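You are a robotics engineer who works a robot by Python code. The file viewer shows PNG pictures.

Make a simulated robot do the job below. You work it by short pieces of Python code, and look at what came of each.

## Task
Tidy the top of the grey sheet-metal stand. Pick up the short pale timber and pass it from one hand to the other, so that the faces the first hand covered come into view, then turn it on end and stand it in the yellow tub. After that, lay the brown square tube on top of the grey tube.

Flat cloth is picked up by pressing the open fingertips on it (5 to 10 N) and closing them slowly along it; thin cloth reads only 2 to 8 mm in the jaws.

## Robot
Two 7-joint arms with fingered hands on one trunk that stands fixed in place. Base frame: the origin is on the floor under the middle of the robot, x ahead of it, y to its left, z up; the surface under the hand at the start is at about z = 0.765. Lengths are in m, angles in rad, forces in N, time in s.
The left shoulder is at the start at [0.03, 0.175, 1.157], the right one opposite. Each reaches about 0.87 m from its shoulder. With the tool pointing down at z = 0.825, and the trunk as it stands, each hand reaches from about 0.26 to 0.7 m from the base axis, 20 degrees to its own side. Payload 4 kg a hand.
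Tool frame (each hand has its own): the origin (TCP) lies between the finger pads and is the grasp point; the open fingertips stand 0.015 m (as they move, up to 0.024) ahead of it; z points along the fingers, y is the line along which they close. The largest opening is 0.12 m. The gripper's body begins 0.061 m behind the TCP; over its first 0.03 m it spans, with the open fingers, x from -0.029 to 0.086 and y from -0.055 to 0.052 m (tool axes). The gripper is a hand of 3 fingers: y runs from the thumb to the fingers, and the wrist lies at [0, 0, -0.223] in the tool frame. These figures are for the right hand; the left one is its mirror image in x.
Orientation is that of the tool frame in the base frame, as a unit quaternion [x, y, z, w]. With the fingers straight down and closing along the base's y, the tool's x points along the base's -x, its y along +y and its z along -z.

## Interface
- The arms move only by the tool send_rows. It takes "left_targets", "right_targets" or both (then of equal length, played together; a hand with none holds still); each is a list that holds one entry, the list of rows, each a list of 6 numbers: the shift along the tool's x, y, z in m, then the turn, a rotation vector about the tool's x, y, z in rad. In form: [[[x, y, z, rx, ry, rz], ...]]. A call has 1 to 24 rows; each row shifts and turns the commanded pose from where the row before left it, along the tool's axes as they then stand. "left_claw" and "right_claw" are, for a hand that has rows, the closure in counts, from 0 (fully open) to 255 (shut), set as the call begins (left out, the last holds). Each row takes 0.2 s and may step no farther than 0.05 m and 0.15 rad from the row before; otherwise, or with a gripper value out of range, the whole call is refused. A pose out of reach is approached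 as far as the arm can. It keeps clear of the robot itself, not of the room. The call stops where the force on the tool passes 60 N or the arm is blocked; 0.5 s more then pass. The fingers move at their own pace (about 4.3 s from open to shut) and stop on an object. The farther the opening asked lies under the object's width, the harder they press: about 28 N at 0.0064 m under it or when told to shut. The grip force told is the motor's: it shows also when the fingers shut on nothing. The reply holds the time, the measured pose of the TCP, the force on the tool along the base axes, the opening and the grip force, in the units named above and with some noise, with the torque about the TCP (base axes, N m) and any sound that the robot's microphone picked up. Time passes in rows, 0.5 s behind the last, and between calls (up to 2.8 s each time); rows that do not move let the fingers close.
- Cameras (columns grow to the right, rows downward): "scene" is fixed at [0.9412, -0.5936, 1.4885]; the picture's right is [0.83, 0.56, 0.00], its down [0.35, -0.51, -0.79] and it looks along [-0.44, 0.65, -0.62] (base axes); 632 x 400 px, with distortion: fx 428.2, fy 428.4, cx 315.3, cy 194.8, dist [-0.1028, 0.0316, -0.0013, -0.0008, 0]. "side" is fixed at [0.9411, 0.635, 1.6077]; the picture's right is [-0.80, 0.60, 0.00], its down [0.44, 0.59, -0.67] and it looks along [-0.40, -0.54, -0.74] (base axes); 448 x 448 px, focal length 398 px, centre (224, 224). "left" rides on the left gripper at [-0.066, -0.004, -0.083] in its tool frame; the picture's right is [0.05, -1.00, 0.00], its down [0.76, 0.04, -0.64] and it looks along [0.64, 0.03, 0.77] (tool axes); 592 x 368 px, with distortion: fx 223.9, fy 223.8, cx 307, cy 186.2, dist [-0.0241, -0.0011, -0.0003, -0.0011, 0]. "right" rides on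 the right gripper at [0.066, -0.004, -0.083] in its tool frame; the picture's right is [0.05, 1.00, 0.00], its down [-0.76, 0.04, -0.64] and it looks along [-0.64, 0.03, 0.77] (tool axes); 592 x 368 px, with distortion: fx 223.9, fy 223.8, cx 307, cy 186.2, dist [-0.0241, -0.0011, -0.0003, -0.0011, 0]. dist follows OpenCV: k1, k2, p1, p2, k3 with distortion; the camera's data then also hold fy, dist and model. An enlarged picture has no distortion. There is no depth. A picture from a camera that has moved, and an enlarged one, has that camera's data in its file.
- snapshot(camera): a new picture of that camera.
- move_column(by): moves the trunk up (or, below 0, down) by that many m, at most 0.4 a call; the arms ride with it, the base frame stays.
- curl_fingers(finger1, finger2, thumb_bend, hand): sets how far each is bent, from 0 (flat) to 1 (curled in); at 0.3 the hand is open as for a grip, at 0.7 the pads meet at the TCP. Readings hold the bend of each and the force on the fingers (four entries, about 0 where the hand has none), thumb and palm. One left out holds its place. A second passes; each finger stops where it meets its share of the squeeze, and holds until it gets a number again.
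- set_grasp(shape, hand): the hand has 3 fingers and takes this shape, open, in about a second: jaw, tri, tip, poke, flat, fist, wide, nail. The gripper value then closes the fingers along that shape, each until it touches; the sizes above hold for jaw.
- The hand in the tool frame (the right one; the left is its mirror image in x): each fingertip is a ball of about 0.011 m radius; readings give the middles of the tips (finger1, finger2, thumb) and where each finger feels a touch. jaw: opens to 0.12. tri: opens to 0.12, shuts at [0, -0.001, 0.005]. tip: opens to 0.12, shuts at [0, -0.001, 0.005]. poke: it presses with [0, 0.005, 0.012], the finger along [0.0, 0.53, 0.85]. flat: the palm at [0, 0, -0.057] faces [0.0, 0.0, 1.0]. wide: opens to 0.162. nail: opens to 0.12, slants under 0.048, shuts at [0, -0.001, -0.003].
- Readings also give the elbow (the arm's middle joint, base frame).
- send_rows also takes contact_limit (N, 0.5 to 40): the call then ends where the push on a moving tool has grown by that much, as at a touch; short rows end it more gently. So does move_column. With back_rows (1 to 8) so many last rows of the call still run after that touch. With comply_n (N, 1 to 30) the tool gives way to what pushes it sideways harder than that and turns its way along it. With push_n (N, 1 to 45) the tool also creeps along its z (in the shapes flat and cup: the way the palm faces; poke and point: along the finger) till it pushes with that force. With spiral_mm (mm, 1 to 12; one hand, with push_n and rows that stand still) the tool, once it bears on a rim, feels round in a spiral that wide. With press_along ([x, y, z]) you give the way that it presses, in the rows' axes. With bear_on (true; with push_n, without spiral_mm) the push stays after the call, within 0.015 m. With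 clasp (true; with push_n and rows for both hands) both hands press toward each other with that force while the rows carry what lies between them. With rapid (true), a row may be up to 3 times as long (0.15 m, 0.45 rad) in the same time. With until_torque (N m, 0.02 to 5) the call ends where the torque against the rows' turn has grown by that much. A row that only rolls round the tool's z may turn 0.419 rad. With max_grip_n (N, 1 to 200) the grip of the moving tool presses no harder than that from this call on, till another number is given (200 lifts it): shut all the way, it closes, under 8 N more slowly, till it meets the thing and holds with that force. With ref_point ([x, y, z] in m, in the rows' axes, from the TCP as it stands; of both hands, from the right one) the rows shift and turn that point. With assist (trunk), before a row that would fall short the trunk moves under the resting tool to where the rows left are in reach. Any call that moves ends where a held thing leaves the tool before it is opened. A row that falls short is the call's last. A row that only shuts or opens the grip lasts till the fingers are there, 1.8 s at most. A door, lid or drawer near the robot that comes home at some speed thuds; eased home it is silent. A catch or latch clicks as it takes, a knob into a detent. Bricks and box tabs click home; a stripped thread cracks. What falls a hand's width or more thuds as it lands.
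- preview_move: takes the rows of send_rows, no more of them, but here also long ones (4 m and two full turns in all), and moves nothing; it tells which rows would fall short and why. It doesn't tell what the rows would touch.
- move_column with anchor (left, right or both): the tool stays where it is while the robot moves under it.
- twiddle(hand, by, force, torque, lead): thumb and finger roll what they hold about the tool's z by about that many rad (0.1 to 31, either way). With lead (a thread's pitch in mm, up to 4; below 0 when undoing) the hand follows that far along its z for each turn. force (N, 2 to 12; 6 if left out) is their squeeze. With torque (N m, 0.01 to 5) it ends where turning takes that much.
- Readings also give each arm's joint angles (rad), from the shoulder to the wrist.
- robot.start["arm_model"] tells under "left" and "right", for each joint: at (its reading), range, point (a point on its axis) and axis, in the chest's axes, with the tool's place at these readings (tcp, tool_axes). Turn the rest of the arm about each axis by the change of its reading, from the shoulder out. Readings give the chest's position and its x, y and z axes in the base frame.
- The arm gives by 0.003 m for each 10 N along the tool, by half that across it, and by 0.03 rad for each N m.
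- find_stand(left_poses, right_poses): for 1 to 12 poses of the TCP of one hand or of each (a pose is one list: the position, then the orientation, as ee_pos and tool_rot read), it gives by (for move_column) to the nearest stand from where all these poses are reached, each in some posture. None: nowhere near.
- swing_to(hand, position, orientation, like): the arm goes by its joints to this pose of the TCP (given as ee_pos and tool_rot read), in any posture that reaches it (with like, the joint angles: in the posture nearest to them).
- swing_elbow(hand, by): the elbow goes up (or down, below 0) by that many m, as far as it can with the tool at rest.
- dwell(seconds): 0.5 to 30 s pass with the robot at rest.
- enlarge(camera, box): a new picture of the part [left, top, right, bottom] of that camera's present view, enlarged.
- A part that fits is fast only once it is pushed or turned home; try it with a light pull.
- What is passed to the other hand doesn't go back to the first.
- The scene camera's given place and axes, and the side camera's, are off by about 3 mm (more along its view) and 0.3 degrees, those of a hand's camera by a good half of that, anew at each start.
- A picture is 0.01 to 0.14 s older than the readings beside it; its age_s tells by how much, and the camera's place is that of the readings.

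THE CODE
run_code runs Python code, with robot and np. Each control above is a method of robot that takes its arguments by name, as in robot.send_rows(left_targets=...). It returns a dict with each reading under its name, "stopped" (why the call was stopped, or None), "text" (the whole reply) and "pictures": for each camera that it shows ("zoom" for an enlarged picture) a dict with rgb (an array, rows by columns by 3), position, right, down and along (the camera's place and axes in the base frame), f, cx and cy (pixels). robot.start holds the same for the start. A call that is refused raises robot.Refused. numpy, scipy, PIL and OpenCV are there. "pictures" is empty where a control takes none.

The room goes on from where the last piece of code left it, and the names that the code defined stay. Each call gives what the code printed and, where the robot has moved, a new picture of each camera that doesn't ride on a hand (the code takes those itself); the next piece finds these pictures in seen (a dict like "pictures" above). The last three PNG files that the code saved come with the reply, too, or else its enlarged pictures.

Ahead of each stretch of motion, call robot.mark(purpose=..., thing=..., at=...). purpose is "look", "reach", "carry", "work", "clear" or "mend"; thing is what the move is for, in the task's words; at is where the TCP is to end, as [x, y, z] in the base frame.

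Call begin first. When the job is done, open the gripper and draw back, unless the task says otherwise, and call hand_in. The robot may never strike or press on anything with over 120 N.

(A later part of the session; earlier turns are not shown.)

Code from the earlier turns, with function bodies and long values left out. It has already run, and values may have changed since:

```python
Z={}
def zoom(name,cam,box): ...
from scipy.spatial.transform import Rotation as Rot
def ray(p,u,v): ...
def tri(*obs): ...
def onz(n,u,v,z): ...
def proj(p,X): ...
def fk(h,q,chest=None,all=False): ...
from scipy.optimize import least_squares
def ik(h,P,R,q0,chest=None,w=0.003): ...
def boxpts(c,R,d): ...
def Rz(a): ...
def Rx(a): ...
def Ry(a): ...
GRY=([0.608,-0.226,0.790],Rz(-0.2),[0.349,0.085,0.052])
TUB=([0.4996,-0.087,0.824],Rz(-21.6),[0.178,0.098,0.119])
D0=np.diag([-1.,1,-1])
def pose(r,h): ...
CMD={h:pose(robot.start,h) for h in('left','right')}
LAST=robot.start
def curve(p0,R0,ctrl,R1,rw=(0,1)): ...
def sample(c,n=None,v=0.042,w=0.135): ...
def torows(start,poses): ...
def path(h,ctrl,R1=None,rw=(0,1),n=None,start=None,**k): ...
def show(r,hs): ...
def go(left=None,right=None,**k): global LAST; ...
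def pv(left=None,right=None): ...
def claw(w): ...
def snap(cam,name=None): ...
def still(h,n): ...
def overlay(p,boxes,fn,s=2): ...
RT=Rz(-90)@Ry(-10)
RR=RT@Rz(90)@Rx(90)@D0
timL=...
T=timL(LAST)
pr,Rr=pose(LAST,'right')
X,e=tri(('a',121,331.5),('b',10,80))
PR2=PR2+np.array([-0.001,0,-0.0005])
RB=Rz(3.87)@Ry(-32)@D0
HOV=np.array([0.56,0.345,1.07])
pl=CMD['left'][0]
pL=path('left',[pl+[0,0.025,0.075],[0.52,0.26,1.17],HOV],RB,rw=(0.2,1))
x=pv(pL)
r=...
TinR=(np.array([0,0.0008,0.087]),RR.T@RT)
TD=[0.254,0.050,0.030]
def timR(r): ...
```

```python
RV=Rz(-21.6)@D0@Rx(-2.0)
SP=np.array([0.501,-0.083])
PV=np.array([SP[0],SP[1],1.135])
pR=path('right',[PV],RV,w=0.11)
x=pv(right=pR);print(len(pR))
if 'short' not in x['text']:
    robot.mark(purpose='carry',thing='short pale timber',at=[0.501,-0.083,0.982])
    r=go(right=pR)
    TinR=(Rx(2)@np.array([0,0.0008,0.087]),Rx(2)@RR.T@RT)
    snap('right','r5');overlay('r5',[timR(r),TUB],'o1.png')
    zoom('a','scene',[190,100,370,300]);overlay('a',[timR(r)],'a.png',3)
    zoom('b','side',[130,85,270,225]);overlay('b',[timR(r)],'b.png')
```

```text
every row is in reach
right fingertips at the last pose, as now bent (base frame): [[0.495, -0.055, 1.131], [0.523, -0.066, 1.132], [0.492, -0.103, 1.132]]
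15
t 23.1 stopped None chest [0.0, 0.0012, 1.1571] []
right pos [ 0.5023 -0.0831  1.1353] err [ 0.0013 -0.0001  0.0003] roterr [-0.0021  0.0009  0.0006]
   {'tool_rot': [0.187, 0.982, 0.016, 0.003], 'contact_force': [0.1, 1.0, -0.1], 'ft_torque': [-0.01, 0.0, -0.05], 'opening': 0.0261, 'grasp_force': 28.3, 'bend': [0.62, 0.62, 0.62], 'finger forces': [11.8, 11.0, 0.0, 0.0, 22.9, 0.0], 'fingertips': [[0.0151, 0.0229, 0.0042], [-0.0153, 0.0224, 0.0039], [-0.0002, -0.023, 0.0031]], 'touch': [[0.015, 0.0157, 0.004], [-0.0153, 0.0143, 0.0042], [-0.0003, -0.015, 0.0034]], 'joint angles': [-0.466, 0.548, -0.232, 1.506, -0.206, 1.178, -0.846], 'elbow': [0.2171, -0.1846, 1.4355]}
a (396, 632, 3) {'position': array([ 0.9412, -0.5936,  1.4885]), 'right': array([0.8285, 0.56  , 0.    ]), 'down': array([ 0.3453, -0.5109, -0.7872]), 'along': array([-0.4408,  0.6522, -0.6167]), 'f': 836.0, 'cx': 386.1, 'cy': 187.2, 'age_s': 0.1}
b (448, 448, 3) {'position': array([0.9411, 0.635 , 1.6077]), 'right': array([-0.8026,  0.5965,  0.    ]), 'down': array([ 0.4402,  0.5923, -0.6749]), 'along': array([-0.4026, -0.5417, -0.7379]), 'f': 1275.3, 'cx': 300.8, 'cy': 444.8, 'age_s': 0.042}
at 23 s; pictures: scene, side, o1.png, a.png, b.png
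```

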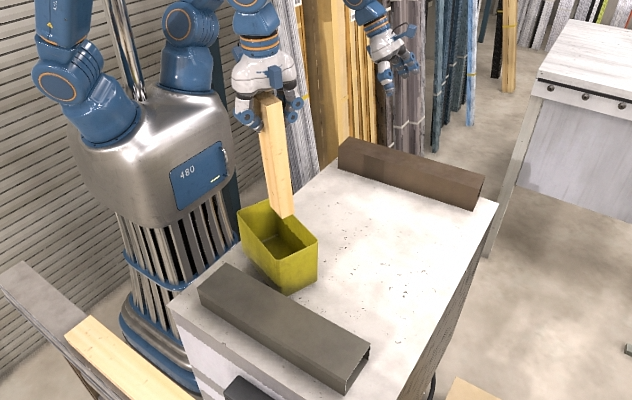

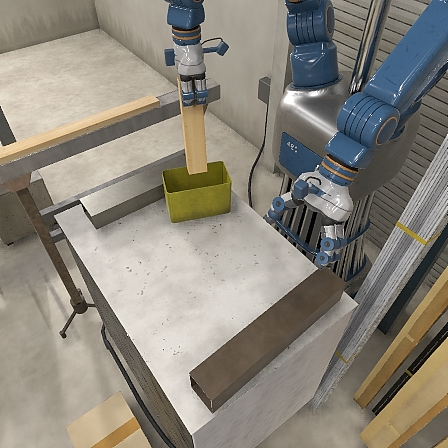

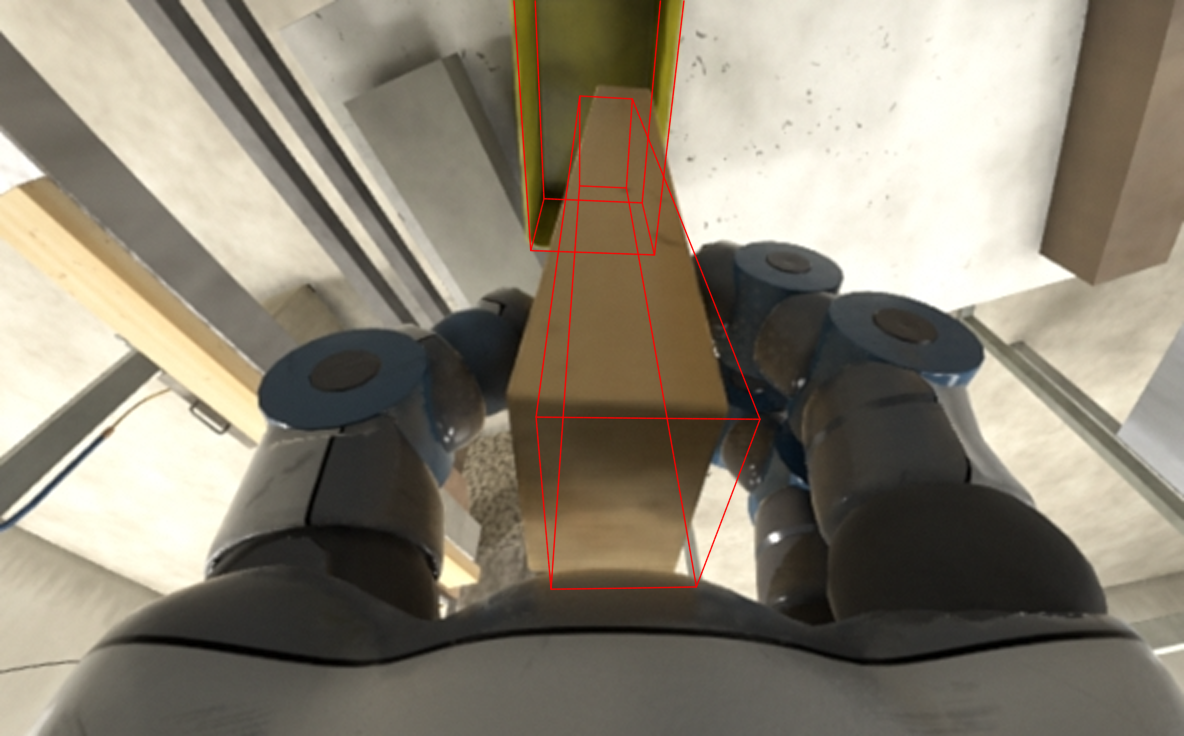

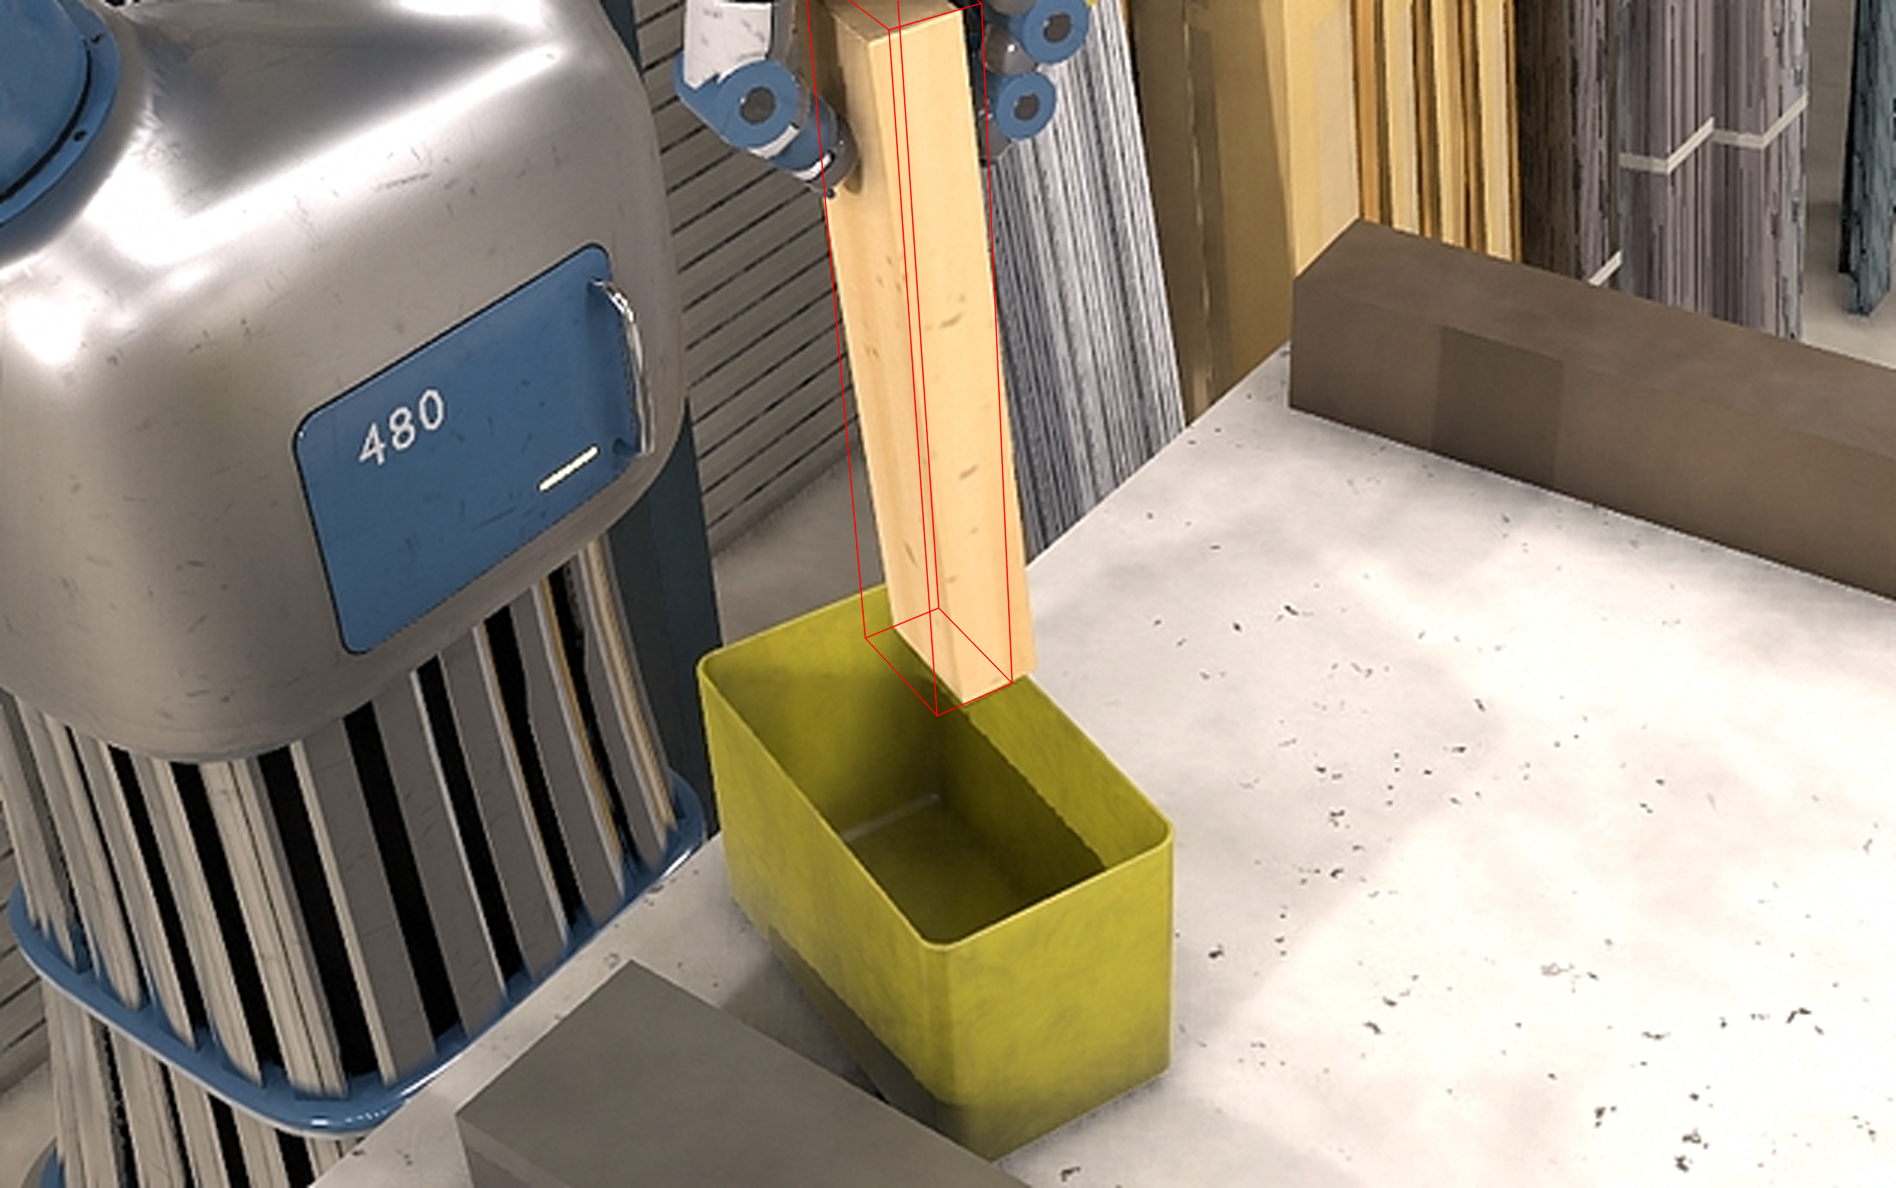

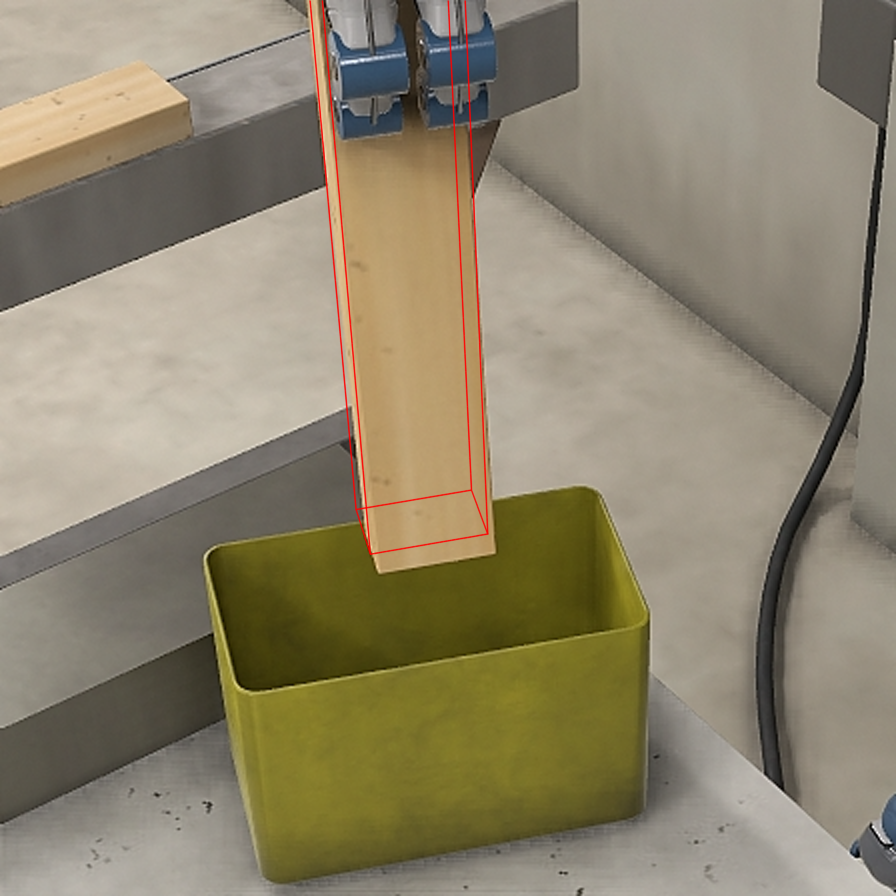

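```python
obs=[('r5',2,(1,-1,-1),508,398),('r5',2,(1,1,-1),729,408),('r5',2,(1,-1,1),597,86),('r5',2,(1,1,1),648,89),
('a',3,(-1,-1,-1),869,41),('a',3,(-1,1,-1),962,13),('a',3,(-1,-1,1),965,704),('a',3,(-1,1,1),1037,670),('a',3,(1,-1,1),893,627),
('b',2,(-1,1,1),378,573),('b',2,(1,1,1),495,553)]
pr,Rr=pose(LAST,'right')
def res(x):
    c=pr+Rr@x[:3];R=Rr@Rot.from_rotvec(x[3:6]).as_matrix();out=[]
    off={'r5':x[9:12],'a':x[12:15],'b':x[15:18]}
    for n,s,k,u,v in obs:
        o,d=ray(Z[n],(u+.5)/s-.5,(v+.5)/s-.5);X=c+R@(np.array(k)*x[6:9]/2)-o-off[n]
        out+=list((X-d*(d@X))/0.0006)
    return np.r_[out,x[9:]/0.002,(x[6:9]-[0.05,0.03,0.254])/0.001]
s=least_squares(res,np.r_[0,0,0.087,0,0,0,0.05,0.03,0.254,np.zeros(9)])
print(s.x[:3],np.degrees(s.x[3:6]),s.x[6:9],s.x[9:],s.cost)
Rin=Rot.from_rotvec(s.x[3:6]).as_matrix();cin=s.x[:3];print('axis',(Rr@Rin)[:,2])
```

```text
[0.0025 0.0011 0.0884] [-1.4817  0.191   0.7577] [0.0498 0.0289 0.2541] [ 0.0023  0.0004 -0.0023 -0.0004 -0.0005  0.0011 -0.0019  0.0001  0.0012] 16.8152628721304
axis [ 0.0184  0.0555 -0.9983]
at 23 s; pictures: none, as the robot has not moved
```

```python
RV=Rz(-21.6)@D0@Rx(1.4)@Ry(-0.2)
TinR=(cin,Rin);TD=[0.0498,0.029,0.254]
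P1=np.array([0.502,-0.084,0.994])
robot.mark(purpose='carry',thing='short pale timber',at=[0.502,-0.084,0.983])
r=go(right=path('right',[P1],RV,rw=(0,0.6),v=0.028))
if not r['stopped'] and abs(r['right_contact_force'][2])<3:
    r=go(right=[(P1-[0,0,0.0015*i],RV) for i in range(1,14)],contact_limit=3.0)
snap('right','r6');overlay('r6',[timR(r)],'o1.png')
zoom('a','scene',[190,120,370,300]);overlay('a',[timR(r)],'a.png',2)
zoom('b','side',[130,95,270,235]);overlay('b',[timR(r)],'b.png')
```

```text
t 25.8 stopped None chest [0.0002, 0.0012, 1.1571] []
right pos [ 0.5015 -0.0836  0.9936] err [-0.0005  0.0004 -0.0004] roterr [ 0.0024 -0.0016  0.0006]
   {'tool_rot': [0.187, 0.982, -0.011, 0.0], 'contact_force': [0.1, 0.2, 0.8], 'ft_torque': [0.02, -0.03, 0.02], 'opening': 0.0261, 'grasp_force': 28.1, 'bend': [0.62, 0.62, 0.62], 'finger forces': [11.8, 11.1, 0.1, 0.0, 23.0, 0.1], 'fingertips': [[0.0151, 0.0229, 0.0042], [-0.0153, 0.0224, 0.0039], [-0.0002, -0.023, 0.0031]], 'touch': [[0.0154, 0.0158, 0.0046], [-0.0143, 0.0151, 0.004], [-0.0003, -0.0148, 0.0034]], 'joint angles': [-0.426, 0.749, -0.274, 1.663, -0.236, 0.846, -0.815], 'elbow': [0.2628, -0.1611, 1.3953]}
t 28.3 stopped stopped in row 10 (right hand): the force on the tool changed by as much as was asked; the commanded pose now lies on the row's line, as far along as the tool got chest [-0.0001, 0.0013, 1.1571] []
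right pos [ 0.5016 -0.0842  0.9838] err [-0.0004 -0.0002  0.0093] roterr [ 0.0024 -0.0016  0.0026]
   {'tool_rot': [0.186, 0.982, -0.011, 0.0], 'contact_force': [-0.4, 0.3, 0.9], 'ft_torque': [-0.01, -0.03, 0.0], 'opening': 0.0265, 'grasp_force': 27.5, 'bend': [0.62, 0.63, 0.62], 'finger forces': [12.5, 11.5, 0.1, 0.0, 23.9, 0.1], 'fingertips': [[0.0151, 0.0229, 0.0042], [-0.0153, 0.0224, 0.0039], [-0.0002, -0.023, 0.0031]], 'touch': [[0.0148, 0.0151, 0.004], [-0.015, 0.0147, 0.0045], [-0.0001, -0.0145, 0.0035]], 'joint angles': [-0.417, 0.766, -0.274, 1.669, -0.237, 0.824, -0.815], 'elbow': [0.2665, -0.1602, 1.3893]}
time: 28.3
left_ee_pos: [0.5604, 0.3437, 1.0714]
left_tool_rot: [-0.031, 0.961, 0.007, 0.275]
left_contact_force: [0.4, -0.7, -0.3]
left_ft_torque: [-0.01, 0.01, -0.02]
left_opening: 0.1084
left_grasp_force: 0.0
left_shape: jaw
left_bend: [0.34, 0.34, 0.34]
left_finger forces: [0.0, 0.0, 0.1, 0.1, 0.1, 0.1]
left_fingertips: [[-0.0152, 0.0641, 0.0051], [0.0151, 0.0635, 0.0043], [0.0004, -0.0655, 0.003]]
left_joint angles: [0.215, 0.374, -0.077, 1.801, -0.403, 0.349, 1.593]
left_elbow: [0.1807, 0.309, 1.4223]
right_ee_pos: [0.5016, -0.0842, 0.9838]
right_tool_rot: [0.186, 0.982, -0.011, 0.0]
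right_contact_force: [-0.4, 0.3, 0.9]
right_ft_torque: [-0.01, -0.03, 0.0]
right_opening: 0.0265
right_grasp_force: 27.5
right_shape: jaw
right_bend: [0.62, 0.63, 0.62]
right_finger forces: [12.5, 11.5, 0.1, 0.0, 23.9, 0.1]
right_fingertips: [[0.0151, 0.0229, 0.0042], [-0.0153, 0.0224, 0.0039], [-0.0002, -0.023, 0.0031]]
right_touch: [[0.0148, 0.0151, 0.004], [-0.015, 0.0147, 0.0045], [-0.0001, -0.0145, 0.0035]]
right_joint angles: [-0.417, 0.766, -0.274, 1.669, -0.237, 0.824, -0.815]
right_elbow: [0.2665, -0.1602, 1.3893]
right joints allow a turn about the tool's z of: [4.712, -2.618]
trunk travel left (down, up): [-0.219, 0.321]
chest position: [-0.0001, 0.0013, 1.1571]
chest axes: [[1.0, 0.0, -0.0003], [0.0, 1.0, -0.0001], [0.0003, 0.0001, 1.0]]
stopped in row 10 (right hand): the force on the tool changed by as much as was asked; the commanded pose now lies on the row's line, as far along as the tool got
a (396, 632, 3) {'position': array([ 0.9412, -0.5936,  1.4885]), 'right': array([0.8285, 0.56  , 0.    ]), 'down': array([ 0.3453, -0.5109, -0.7872]), 'along': array([-0.4408,  0.6522, -0.6167]), 'f': 929.4, 'cx': 394.0, 'cy': 163.9, 'age_s': 0.102}
b (448, 448, 3) {'position': array([0.9411, 0.635 , 1.6077]), 'right': array([-0.8026,  0.5965,  0.    ]), 'down': array([ 0.4402,  0.5923, -0.6749]), 'along': array([-0.4026, -0.5417, -0.7379]), 'f': 1275.3, 'cx': 300.8, 'cy': 412.8, 'age_s': 0.043}
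at 28 s; pictures: scene, side, o1.png, a.png, b.png
```

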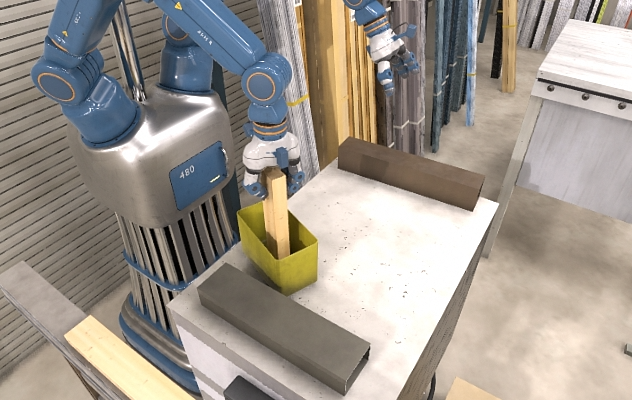

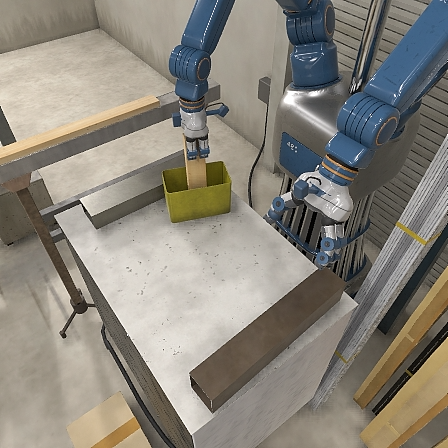

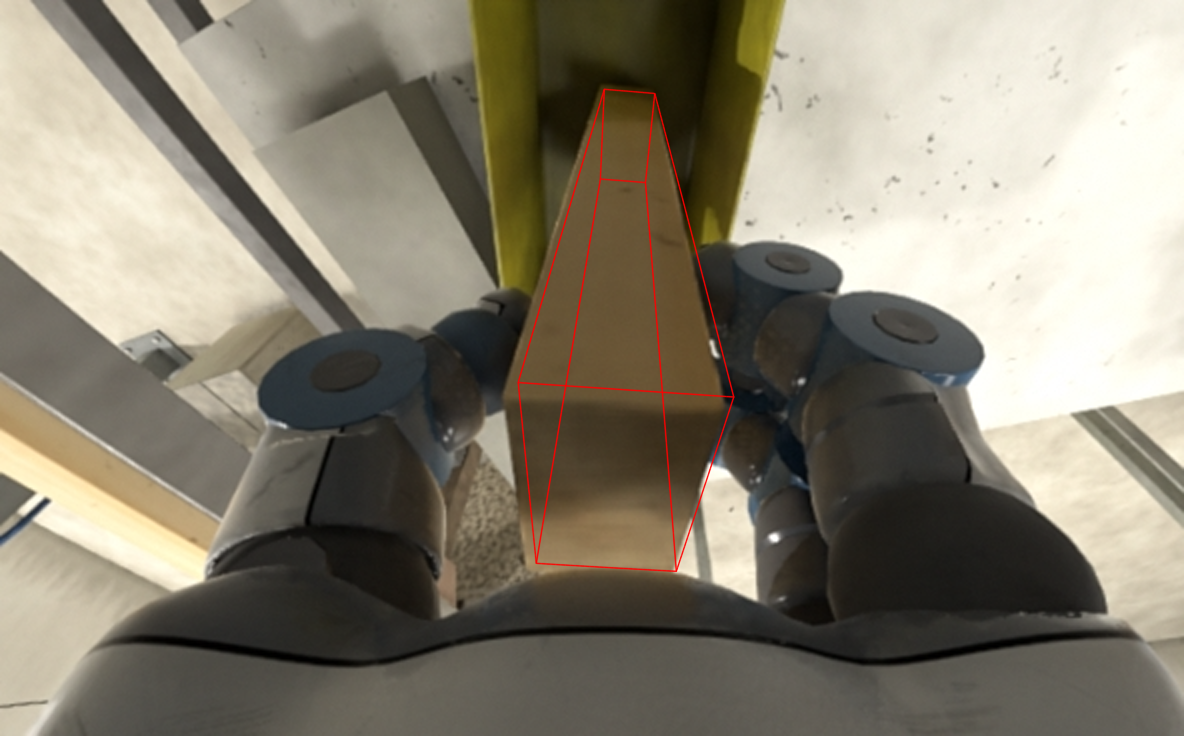

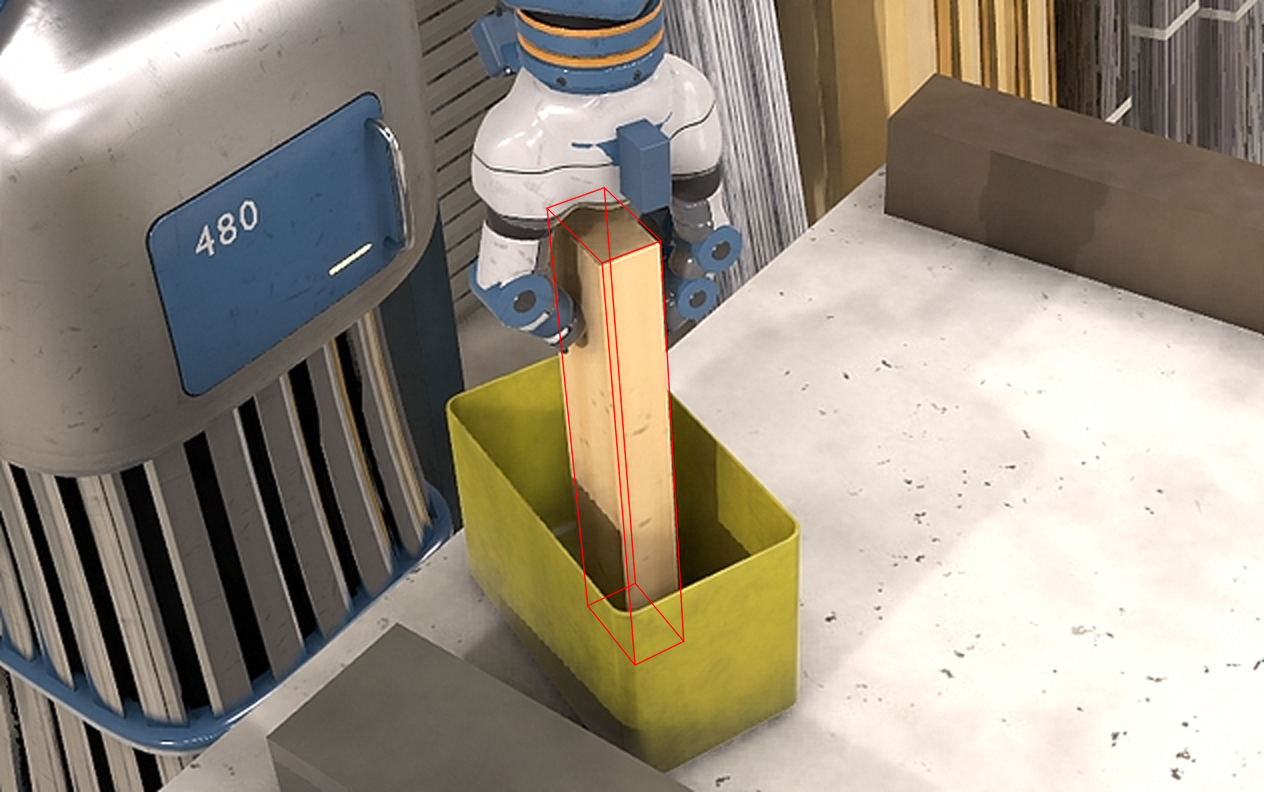

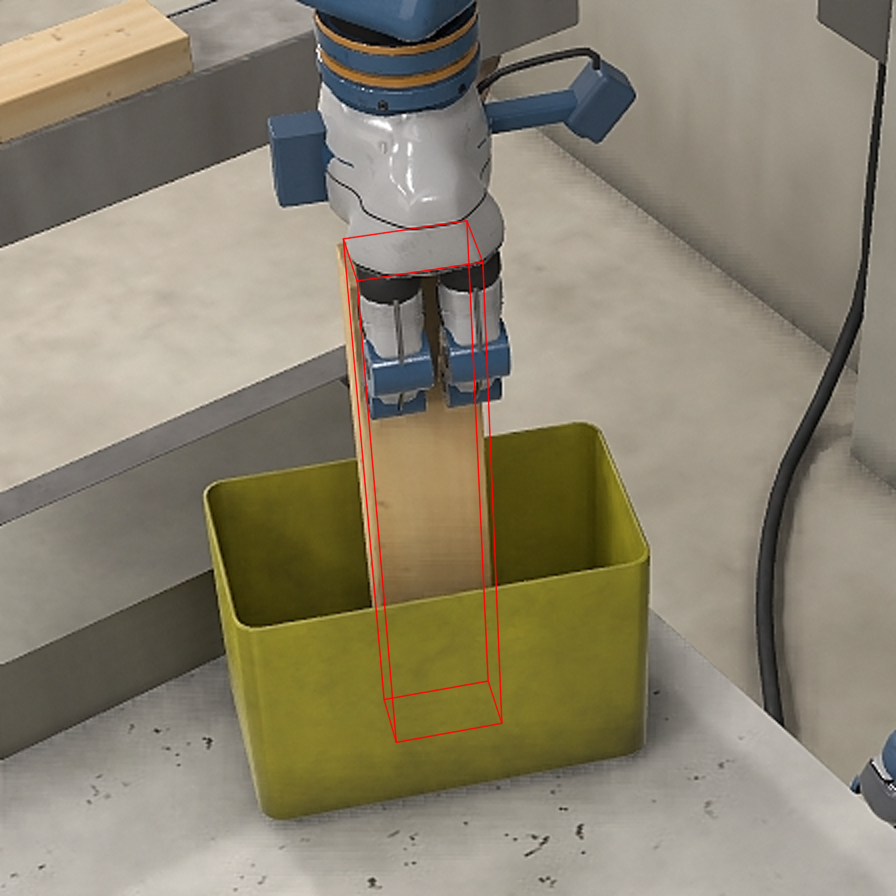

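```python
Z['S0']=robot.start['pictures']['scene'];Z['D0']=robot.start['pictures']['side']
print('long timber on trestle',tri(('S0',90,316),('D0',159,102)))
p0=CMD['right'][0];PARK=np.array([0.42,-0.45,1.13])
pR=path('right',[p0+[0,0,0.06],p0+[0,0,0.135],PARK],Rz(-21.6)@D0,rw=(0.3,1))
print(np.array([p for p,R in pR]))
x=pv(right=pR)
if 'short' not in x['text']:
    robot.mark(purpose='clear',thing='short pale timber',at=[float(v) for v in PARK])
    r=go(right=still('right',1),right_claw=claw(0.068))
    snap('right','r7');overlay('r7',[timR(r)],'o1.png')
```

```text
long timber on trestle (array([ 0.3979, -0.4575,  0.9021]), array([0.0027, 0.0027]))
[[ 0.5016 -0.0842  0.9972]
 [ 0.5016 -0.0842  1.0239]
 [ 0.5016 -0.0842  1.0641]
 [ 0.4981 -0.1     1.0958]
 [ 0.4896 -0.1378  1.1062]
 [ 0.481  -0.1765  1.1123]
 [ 0.4723 -0.2154  1.1168]
 [ 0.4636 -0.2544  1.1202]
 [ 0.4549 -0.2935  1.123 ]
 [ 0.4462 -0.3326  1.1252]
 [ 0.4375 -0.3717  1.1271]
 [ 0.4287 -0.4109  1.1287]
 [ 0.4229 -0.437   1.1296]
 [ 0.42   -0.45    1.13  ]]
every row is in reach
right fingertips at the last pose, as now bent (base frame): [[0.413, -0.422, 1.125], [0.441, -0.433, 1.125], [0.41, -0.47, 1.127]]
t 30.7 stopped None chest [0.0001, 0.0013, 1.1571] []
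right pos [ 0.5012 -0.0852  0.9832] err [-0.0004 -0.001  -0.0006] roterr [0. 0. 0.]
   {'tool_rot': [0.186, 0.982, -0.011, 0.0], 'contact_force': [0.1, -0.4, -0.1], 'mean force': [0.04, 0.06, 0.61], 'ft_torque': [-0.01, -0.01, 0.0], 'opening': 0.0671, 'grasp_force': 0.1, 'bend': [0.48, 0.48, 0.48], 'finger forces': [0.1, 0.0, 0.1, 0.1, 0.0, 0.0], 'fingertips': [[0.0151, 0.0442, 0.0046], [-0.0149, 0.0445, 0.0053], [0.0002, -0.0457, 0.0052]], 'joint angles': [-0.414, 0.766, -0.274, 1.669, -0.239, 0.822, -0.817], 'elbow': [0.2676, -0.1612, 1.3911]}
at 31 s; pictures: scene, side, o1.png
```

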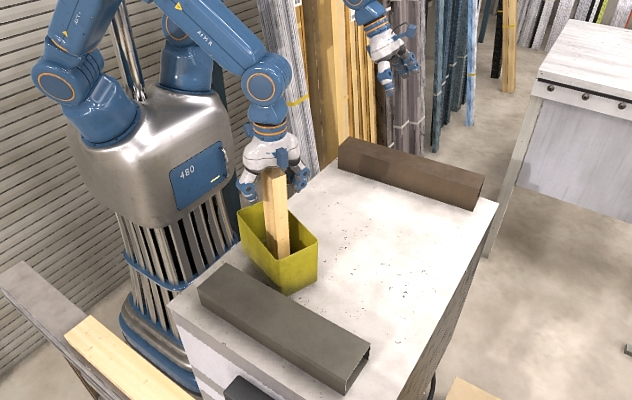

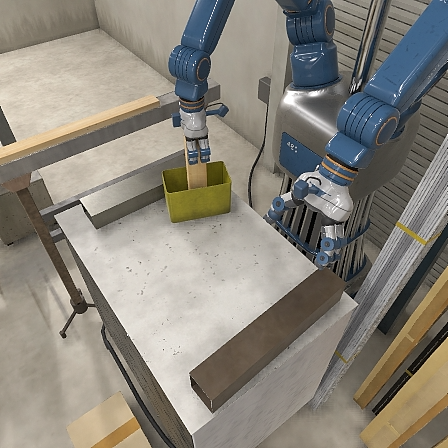

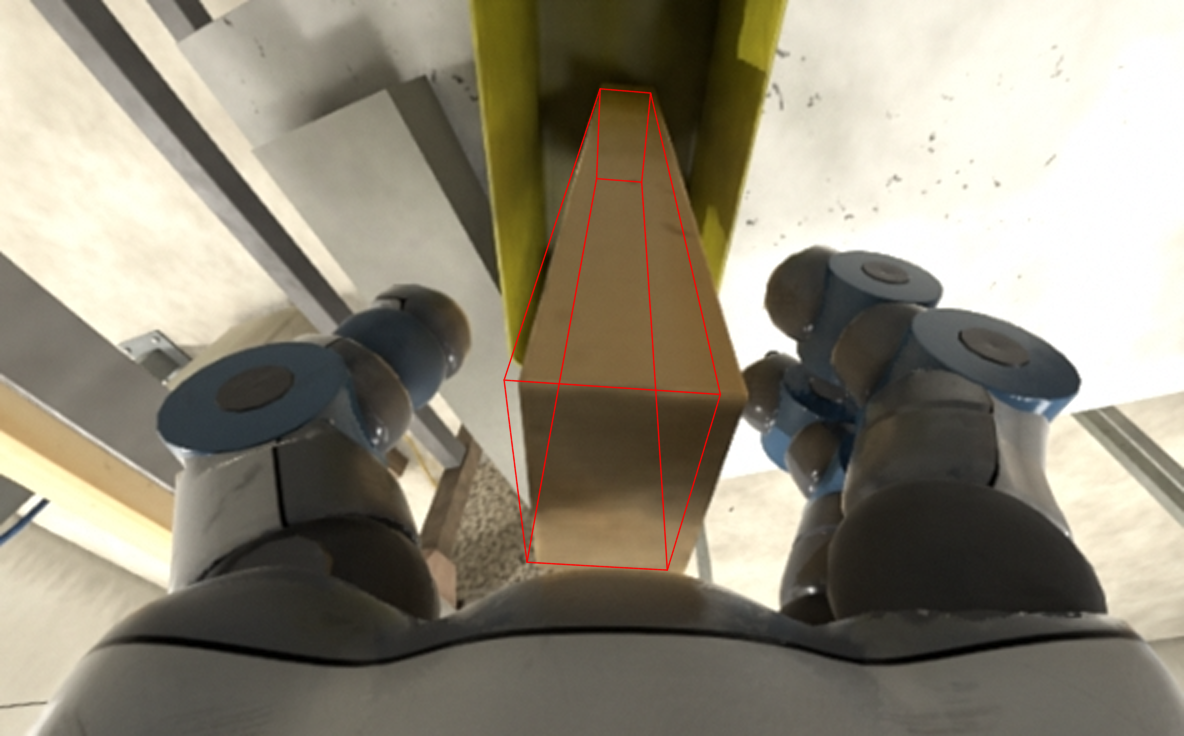

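```python
r=go(right=pR,right_claw=0)
TST=([0.500,-0.081,0.895],Rz(-21.6),[0.05,0.029,0.254])
BRN=([0.606,0.3655,0.801],Rz(3.87),[0.404,0.072,0.072])
snap('right','r8');overlay('r8',[TST,GRY,TUB],'o1.png')
snap('left','l8');overlay('l8',[TST,BRN,TUB],'o2.png')
zoom('b','side',[180,355,250,425]);overlay('b',[BRN],'b.png')
for pit in (28,32,36):
  for xx in (0.62,0.635):
    RB_=Rz(3.87)@Ry(-pit)@D0;RP=Ry(-pit)@D0;print(pit,xx)
    pv(left=[(np.array([0.606,0.366,0.9]),RB_),(np.array([0.606,0.366,0.82]),RB_),(np.array([0.6,0.2,1.12]),RB_),(np.array([xx,-0.228,1.12]),RP),(np.array([xx,-0.228,0.868]),RP)])
```

```text
t 33.8 stopped None chest [0.0, 0.0011, 1.1571] []
right pos [ 0.4182 -0.4494  1.1295] err [-0.0018  0.0006 -0.0005] roterr [-0.0004 -0.002  -0.0033]
   {'tool_rot': [0.189, 0.982, 0.0, 0.001], 'contact_force': [0.0, -0.4, 0.2], 'ft_torque': [0.01, 0.02, 0.0], 'opening': 0.1194, 'grasp_force': 0.0, 'bend': [0.3, 0.3, 0.28], 'finger forces': [0.0, 0.1, 0.0, 0.0, 0.0, 0.1], 'fingertips': [[0.0154, 0.0712, 0.0049], [-0.0154, 0.0702, 0.0055], [0.0003, -0.0716, 0.0034]], 'joint angles': [0.134, 0.291, -0.414, 1.522, -0.201, 1.178, -1.653], 'elbow': [0.1532, -0.3095, 1.4376]}
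b (448, 448, 3) {'position': array([0.9411, 0.635 , 1.6077]), 'right': array([-0.8026,  0.5965,  0.    ]), 'down': array([ 0.4402,  0.5923, -0.6749]), 'along': array([-0.4026, -0.5417, -0.7379]), 'f': 2550.5, 'cx': 281.6, 'cy': -838.4, 'age_s': 0.102}
28 0.62
left hand would fall short: row 4 (row 4: the arm is stretched; short by 0.009 m and 0.0 rad; another posture of the arm reaches the last pose; with assist the robot looks for a place from which the rows are in reach)
left fingertips at the last pose, as now bent (base frame): [[0.633, -0.166, 0.874], [0.607, -0.166, 0.86], [0.619, -0.296, 0.87]]
28 0.635
left hand would fall short: row 4, 5 (row 4: the arm is stretched; short by 0.026 m and 0.0 rad; the last pose is in reach with the trunk moved by -0.05 m; with assist the robot looks for a place from which the rows are in reach)
left fingertips at the last pose, as now bent (base frame): [[0.648, -0.167, 0.874], [0.622, -0.166, 0.86], [0.633, -0.296, 0.87]]
32 0.62
every row is in reach
left fingertips at the last pose, as now bent (base frame): [[0.633, -0.166, 0.875], [0.608, -0.166, 0.859], [0.619, -0.296, 0.87]]
32 0.635
left hand would fall short: row 4 (row 4: the arm is stretched; short by 0.007 m and 0.0 rad; another posture of the arm reaches the last pose; with assist the robot looks for a place from which the rows are in reach)
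left fingertips at the last pose, as now bent (base frame): [[0.648, -0.167, 0.875], [0.623, -0.166, 0.859], [0.634, -0.296, 0.87]]
36 0.62
every row is in reach
left fingertips at the last pose, as now bent (base frame): [[0.633, -0.166, 0.876], [0.609, -0.166, 0.859], [0.619, -0.296, 0.87]]
36 0.635
every row is in reach
left fingertips at the last pose, as now bent (base frame): [[0.648, -0.166, 0.876], [0.624, -0.166, 0.859], [0.634, -0.296, 0.87]]
at 34 s; pictures: scene, side, o1.png, o2.png, b.png
```

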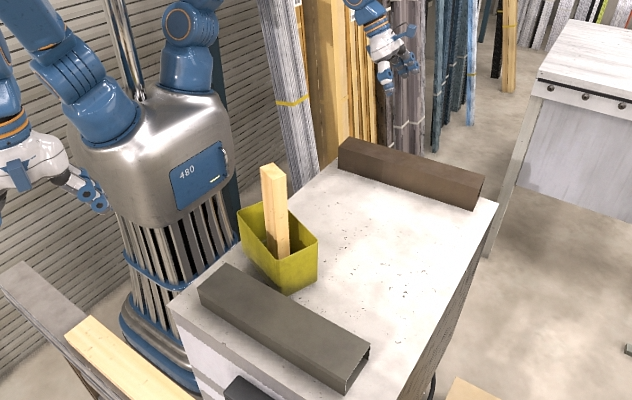

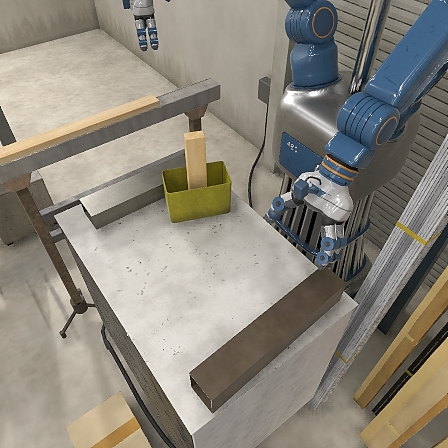

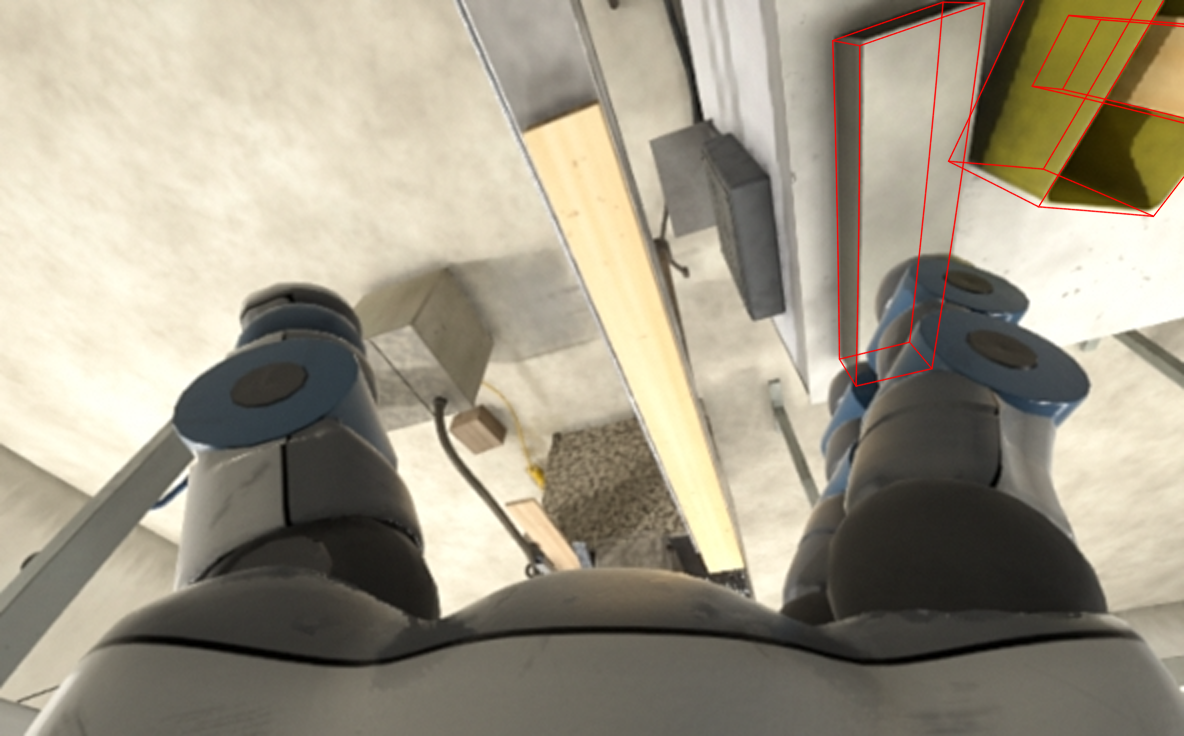

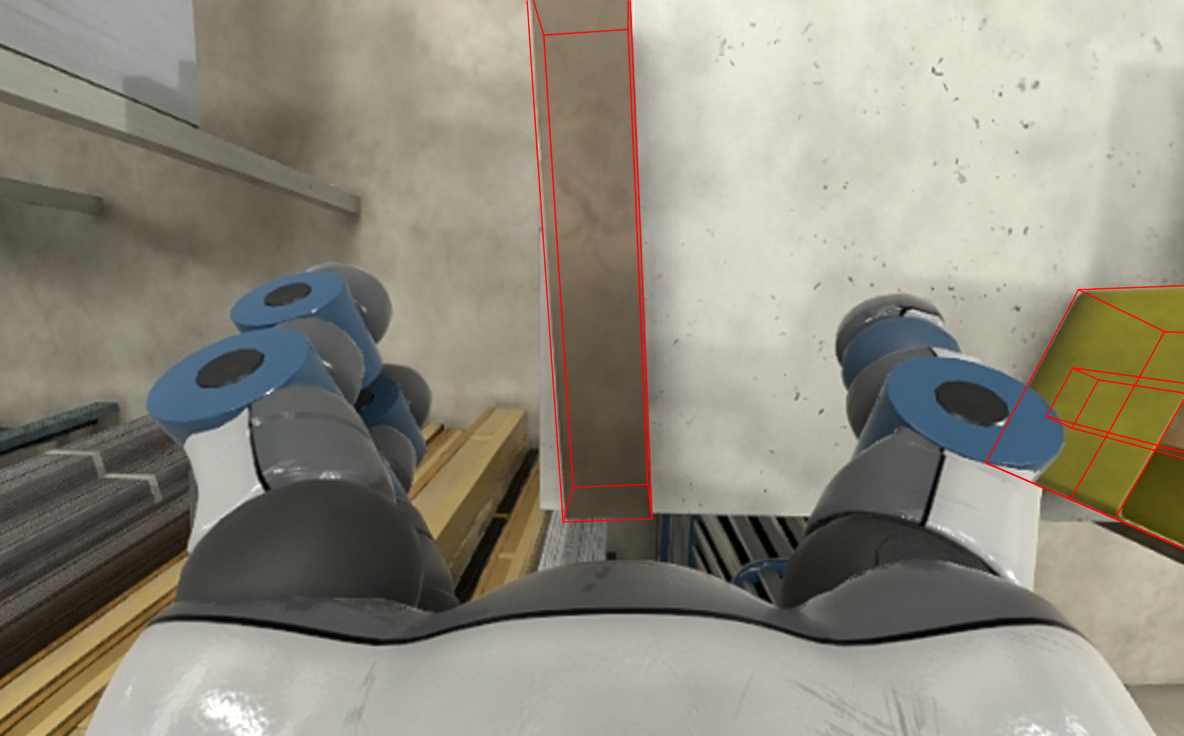

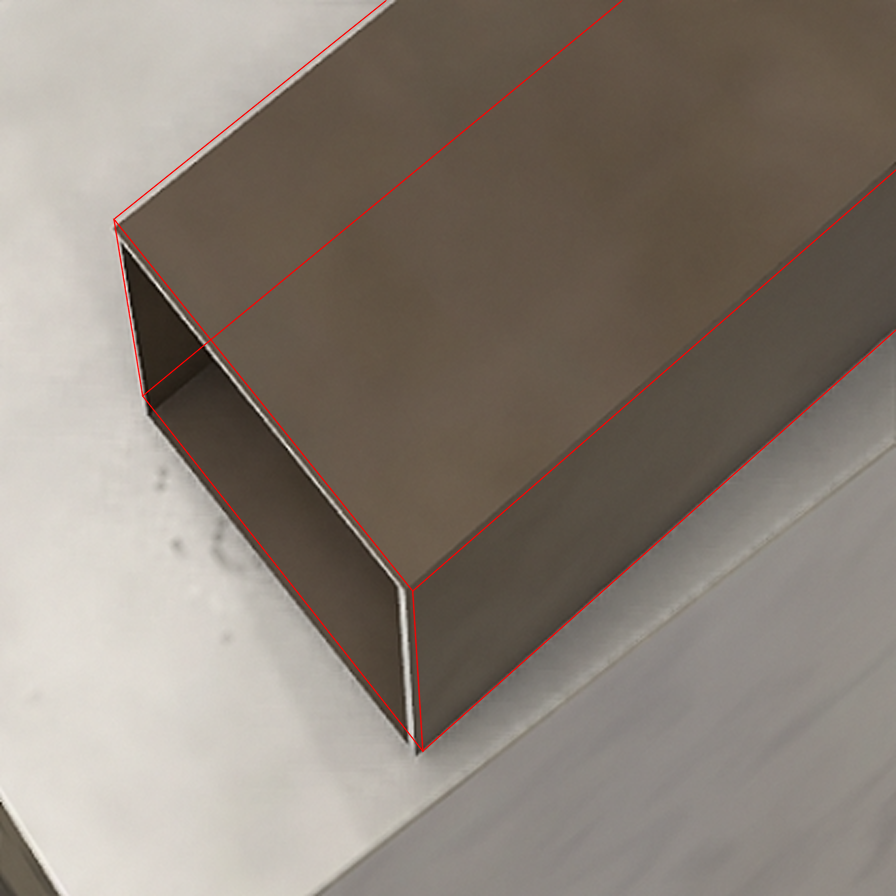

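```python
# knuckle places in the tool frame from picture l1 (opening 0.078)
p=Z['l1'];Rl=Rot.from_quat([-0.034,0.997,0.002,0.068]).as_matrix()
def intool(u,v,x):
    o,d=ray(p,u/2,v/2);d=Rl.T@d;o=np.array([-0.066,-0.004,-0.083]);return o+d*(x-o[0])/d[0]
for n,uv in dict(mid=(252,361),midouter=(170,390),dist=(342,287),distouter=(287,303)).items(): print(n,intool(*uv,-0.030))
zoom('t1','scene',[255,225,335,275]);zoom('t2','side',[150,155,200,205])
overlay('t1',[TUB],'t1.png');overlay('t2',[TUB,GRY],'t2.png')
def boxdist(X,b):
    q=np.abs((X-np.array(b[0]))@b[1])-np.array(b[2])/2
    return np.linalg.norm(np.maximum(q,0),axis=1)+np.minimum(q.max(1),0)
H=np.array([[x,y,z] for x in np.linspace(-0.032,0.032,9) for y in np.linspace(-0.075,0.075,11) for z in np.linspace(-0.11,0.015,40)])
for pit in(30,34):
  for xx in(0.608,0.62,0.633):
    X=H@(Ry(-pit)@D0).T+[xx,-0.228,0.871];print(pit,xx,boxdist(X,TUB).min(),boxdist(X,TST).min())
for pit in (32,34):
    RB_=Rz(3.87)@Ry(-pit)@D0;RP=Ry(-pit)@D0
    pv(left=[(np.array([0.606,0.366,0.9]),RB_),(np.array([0.606,0.366,0.82]),RB_),(np.array([0.6,0.2,1.12]),RB_),(np.array([0.615,-0.228,1.10]),RP),(np.array([0.633,-0.228,0.92]),RP),(np.array([0.633,-0.228,0.86]),RP)])
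```

```text
mid [-0.03    0.0494 -0.0341]
midouter [-0.03    0.0575 -0.0397]
dist [-0.03    0.046  -0.0134]
distouter [-0.03    0.0535 -0.018 ]
t1 (396, 632, 3) {'position': array([ 0.9412, -0.5936,  1.4885]), 'right': array([0.8285, 0.56  , 0.    ]), 'down': array([ 0.3453, -0.5109, -0.7872]), 'along': array([-0.4408,  0.6522, -0.6167]), 'f': 3360.8, 'cx': 476.0, 'cy': -237.6, 'age_s': 0.093}
t2 (448, 448, 3) {'position': array([0.9411, 0.635 , 1.6077]), 'right': array([-0.8026,  0.5965,  0.    ]), 'down': array([ 0.4402,  0.5923, -0.6749]), 'along': array([-0.4026, -0.5417, -0.7379]), 'f': 3570.7, 'cx': 663.0, 'cy': 618.2, 'age_s': 0.102}
30 0.608 -0.0026302667843878247 0.04986436342402227
30 0.62 0.005455477228884652 0.052986684010021226
30 0.633 0.016120597786618618 0.05899562515105631
34 0.608 -0.004113312366360797 0.049357840909939645
34 0.62 0.003109139588934574 0.05127833647074741
34 0.633 0.013237836321808968 0.05624806723301532
every row is in reach
left fingertips at the last pose, as now bent (base frame): [[0.646, -0.166, 0.867], [0.621, -0.166, 0.851], [0.632, -0.296, 0.862]]
every row is in reach
left fingertips at the last pose, as now bent (base frame): [[0.646, -0.166, 0.868], [0.621, -0.166, 0.851], [0.632, -0.296, 0.862]]
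at 34 s; pictures: scene, side, t1.png, t2.png
```

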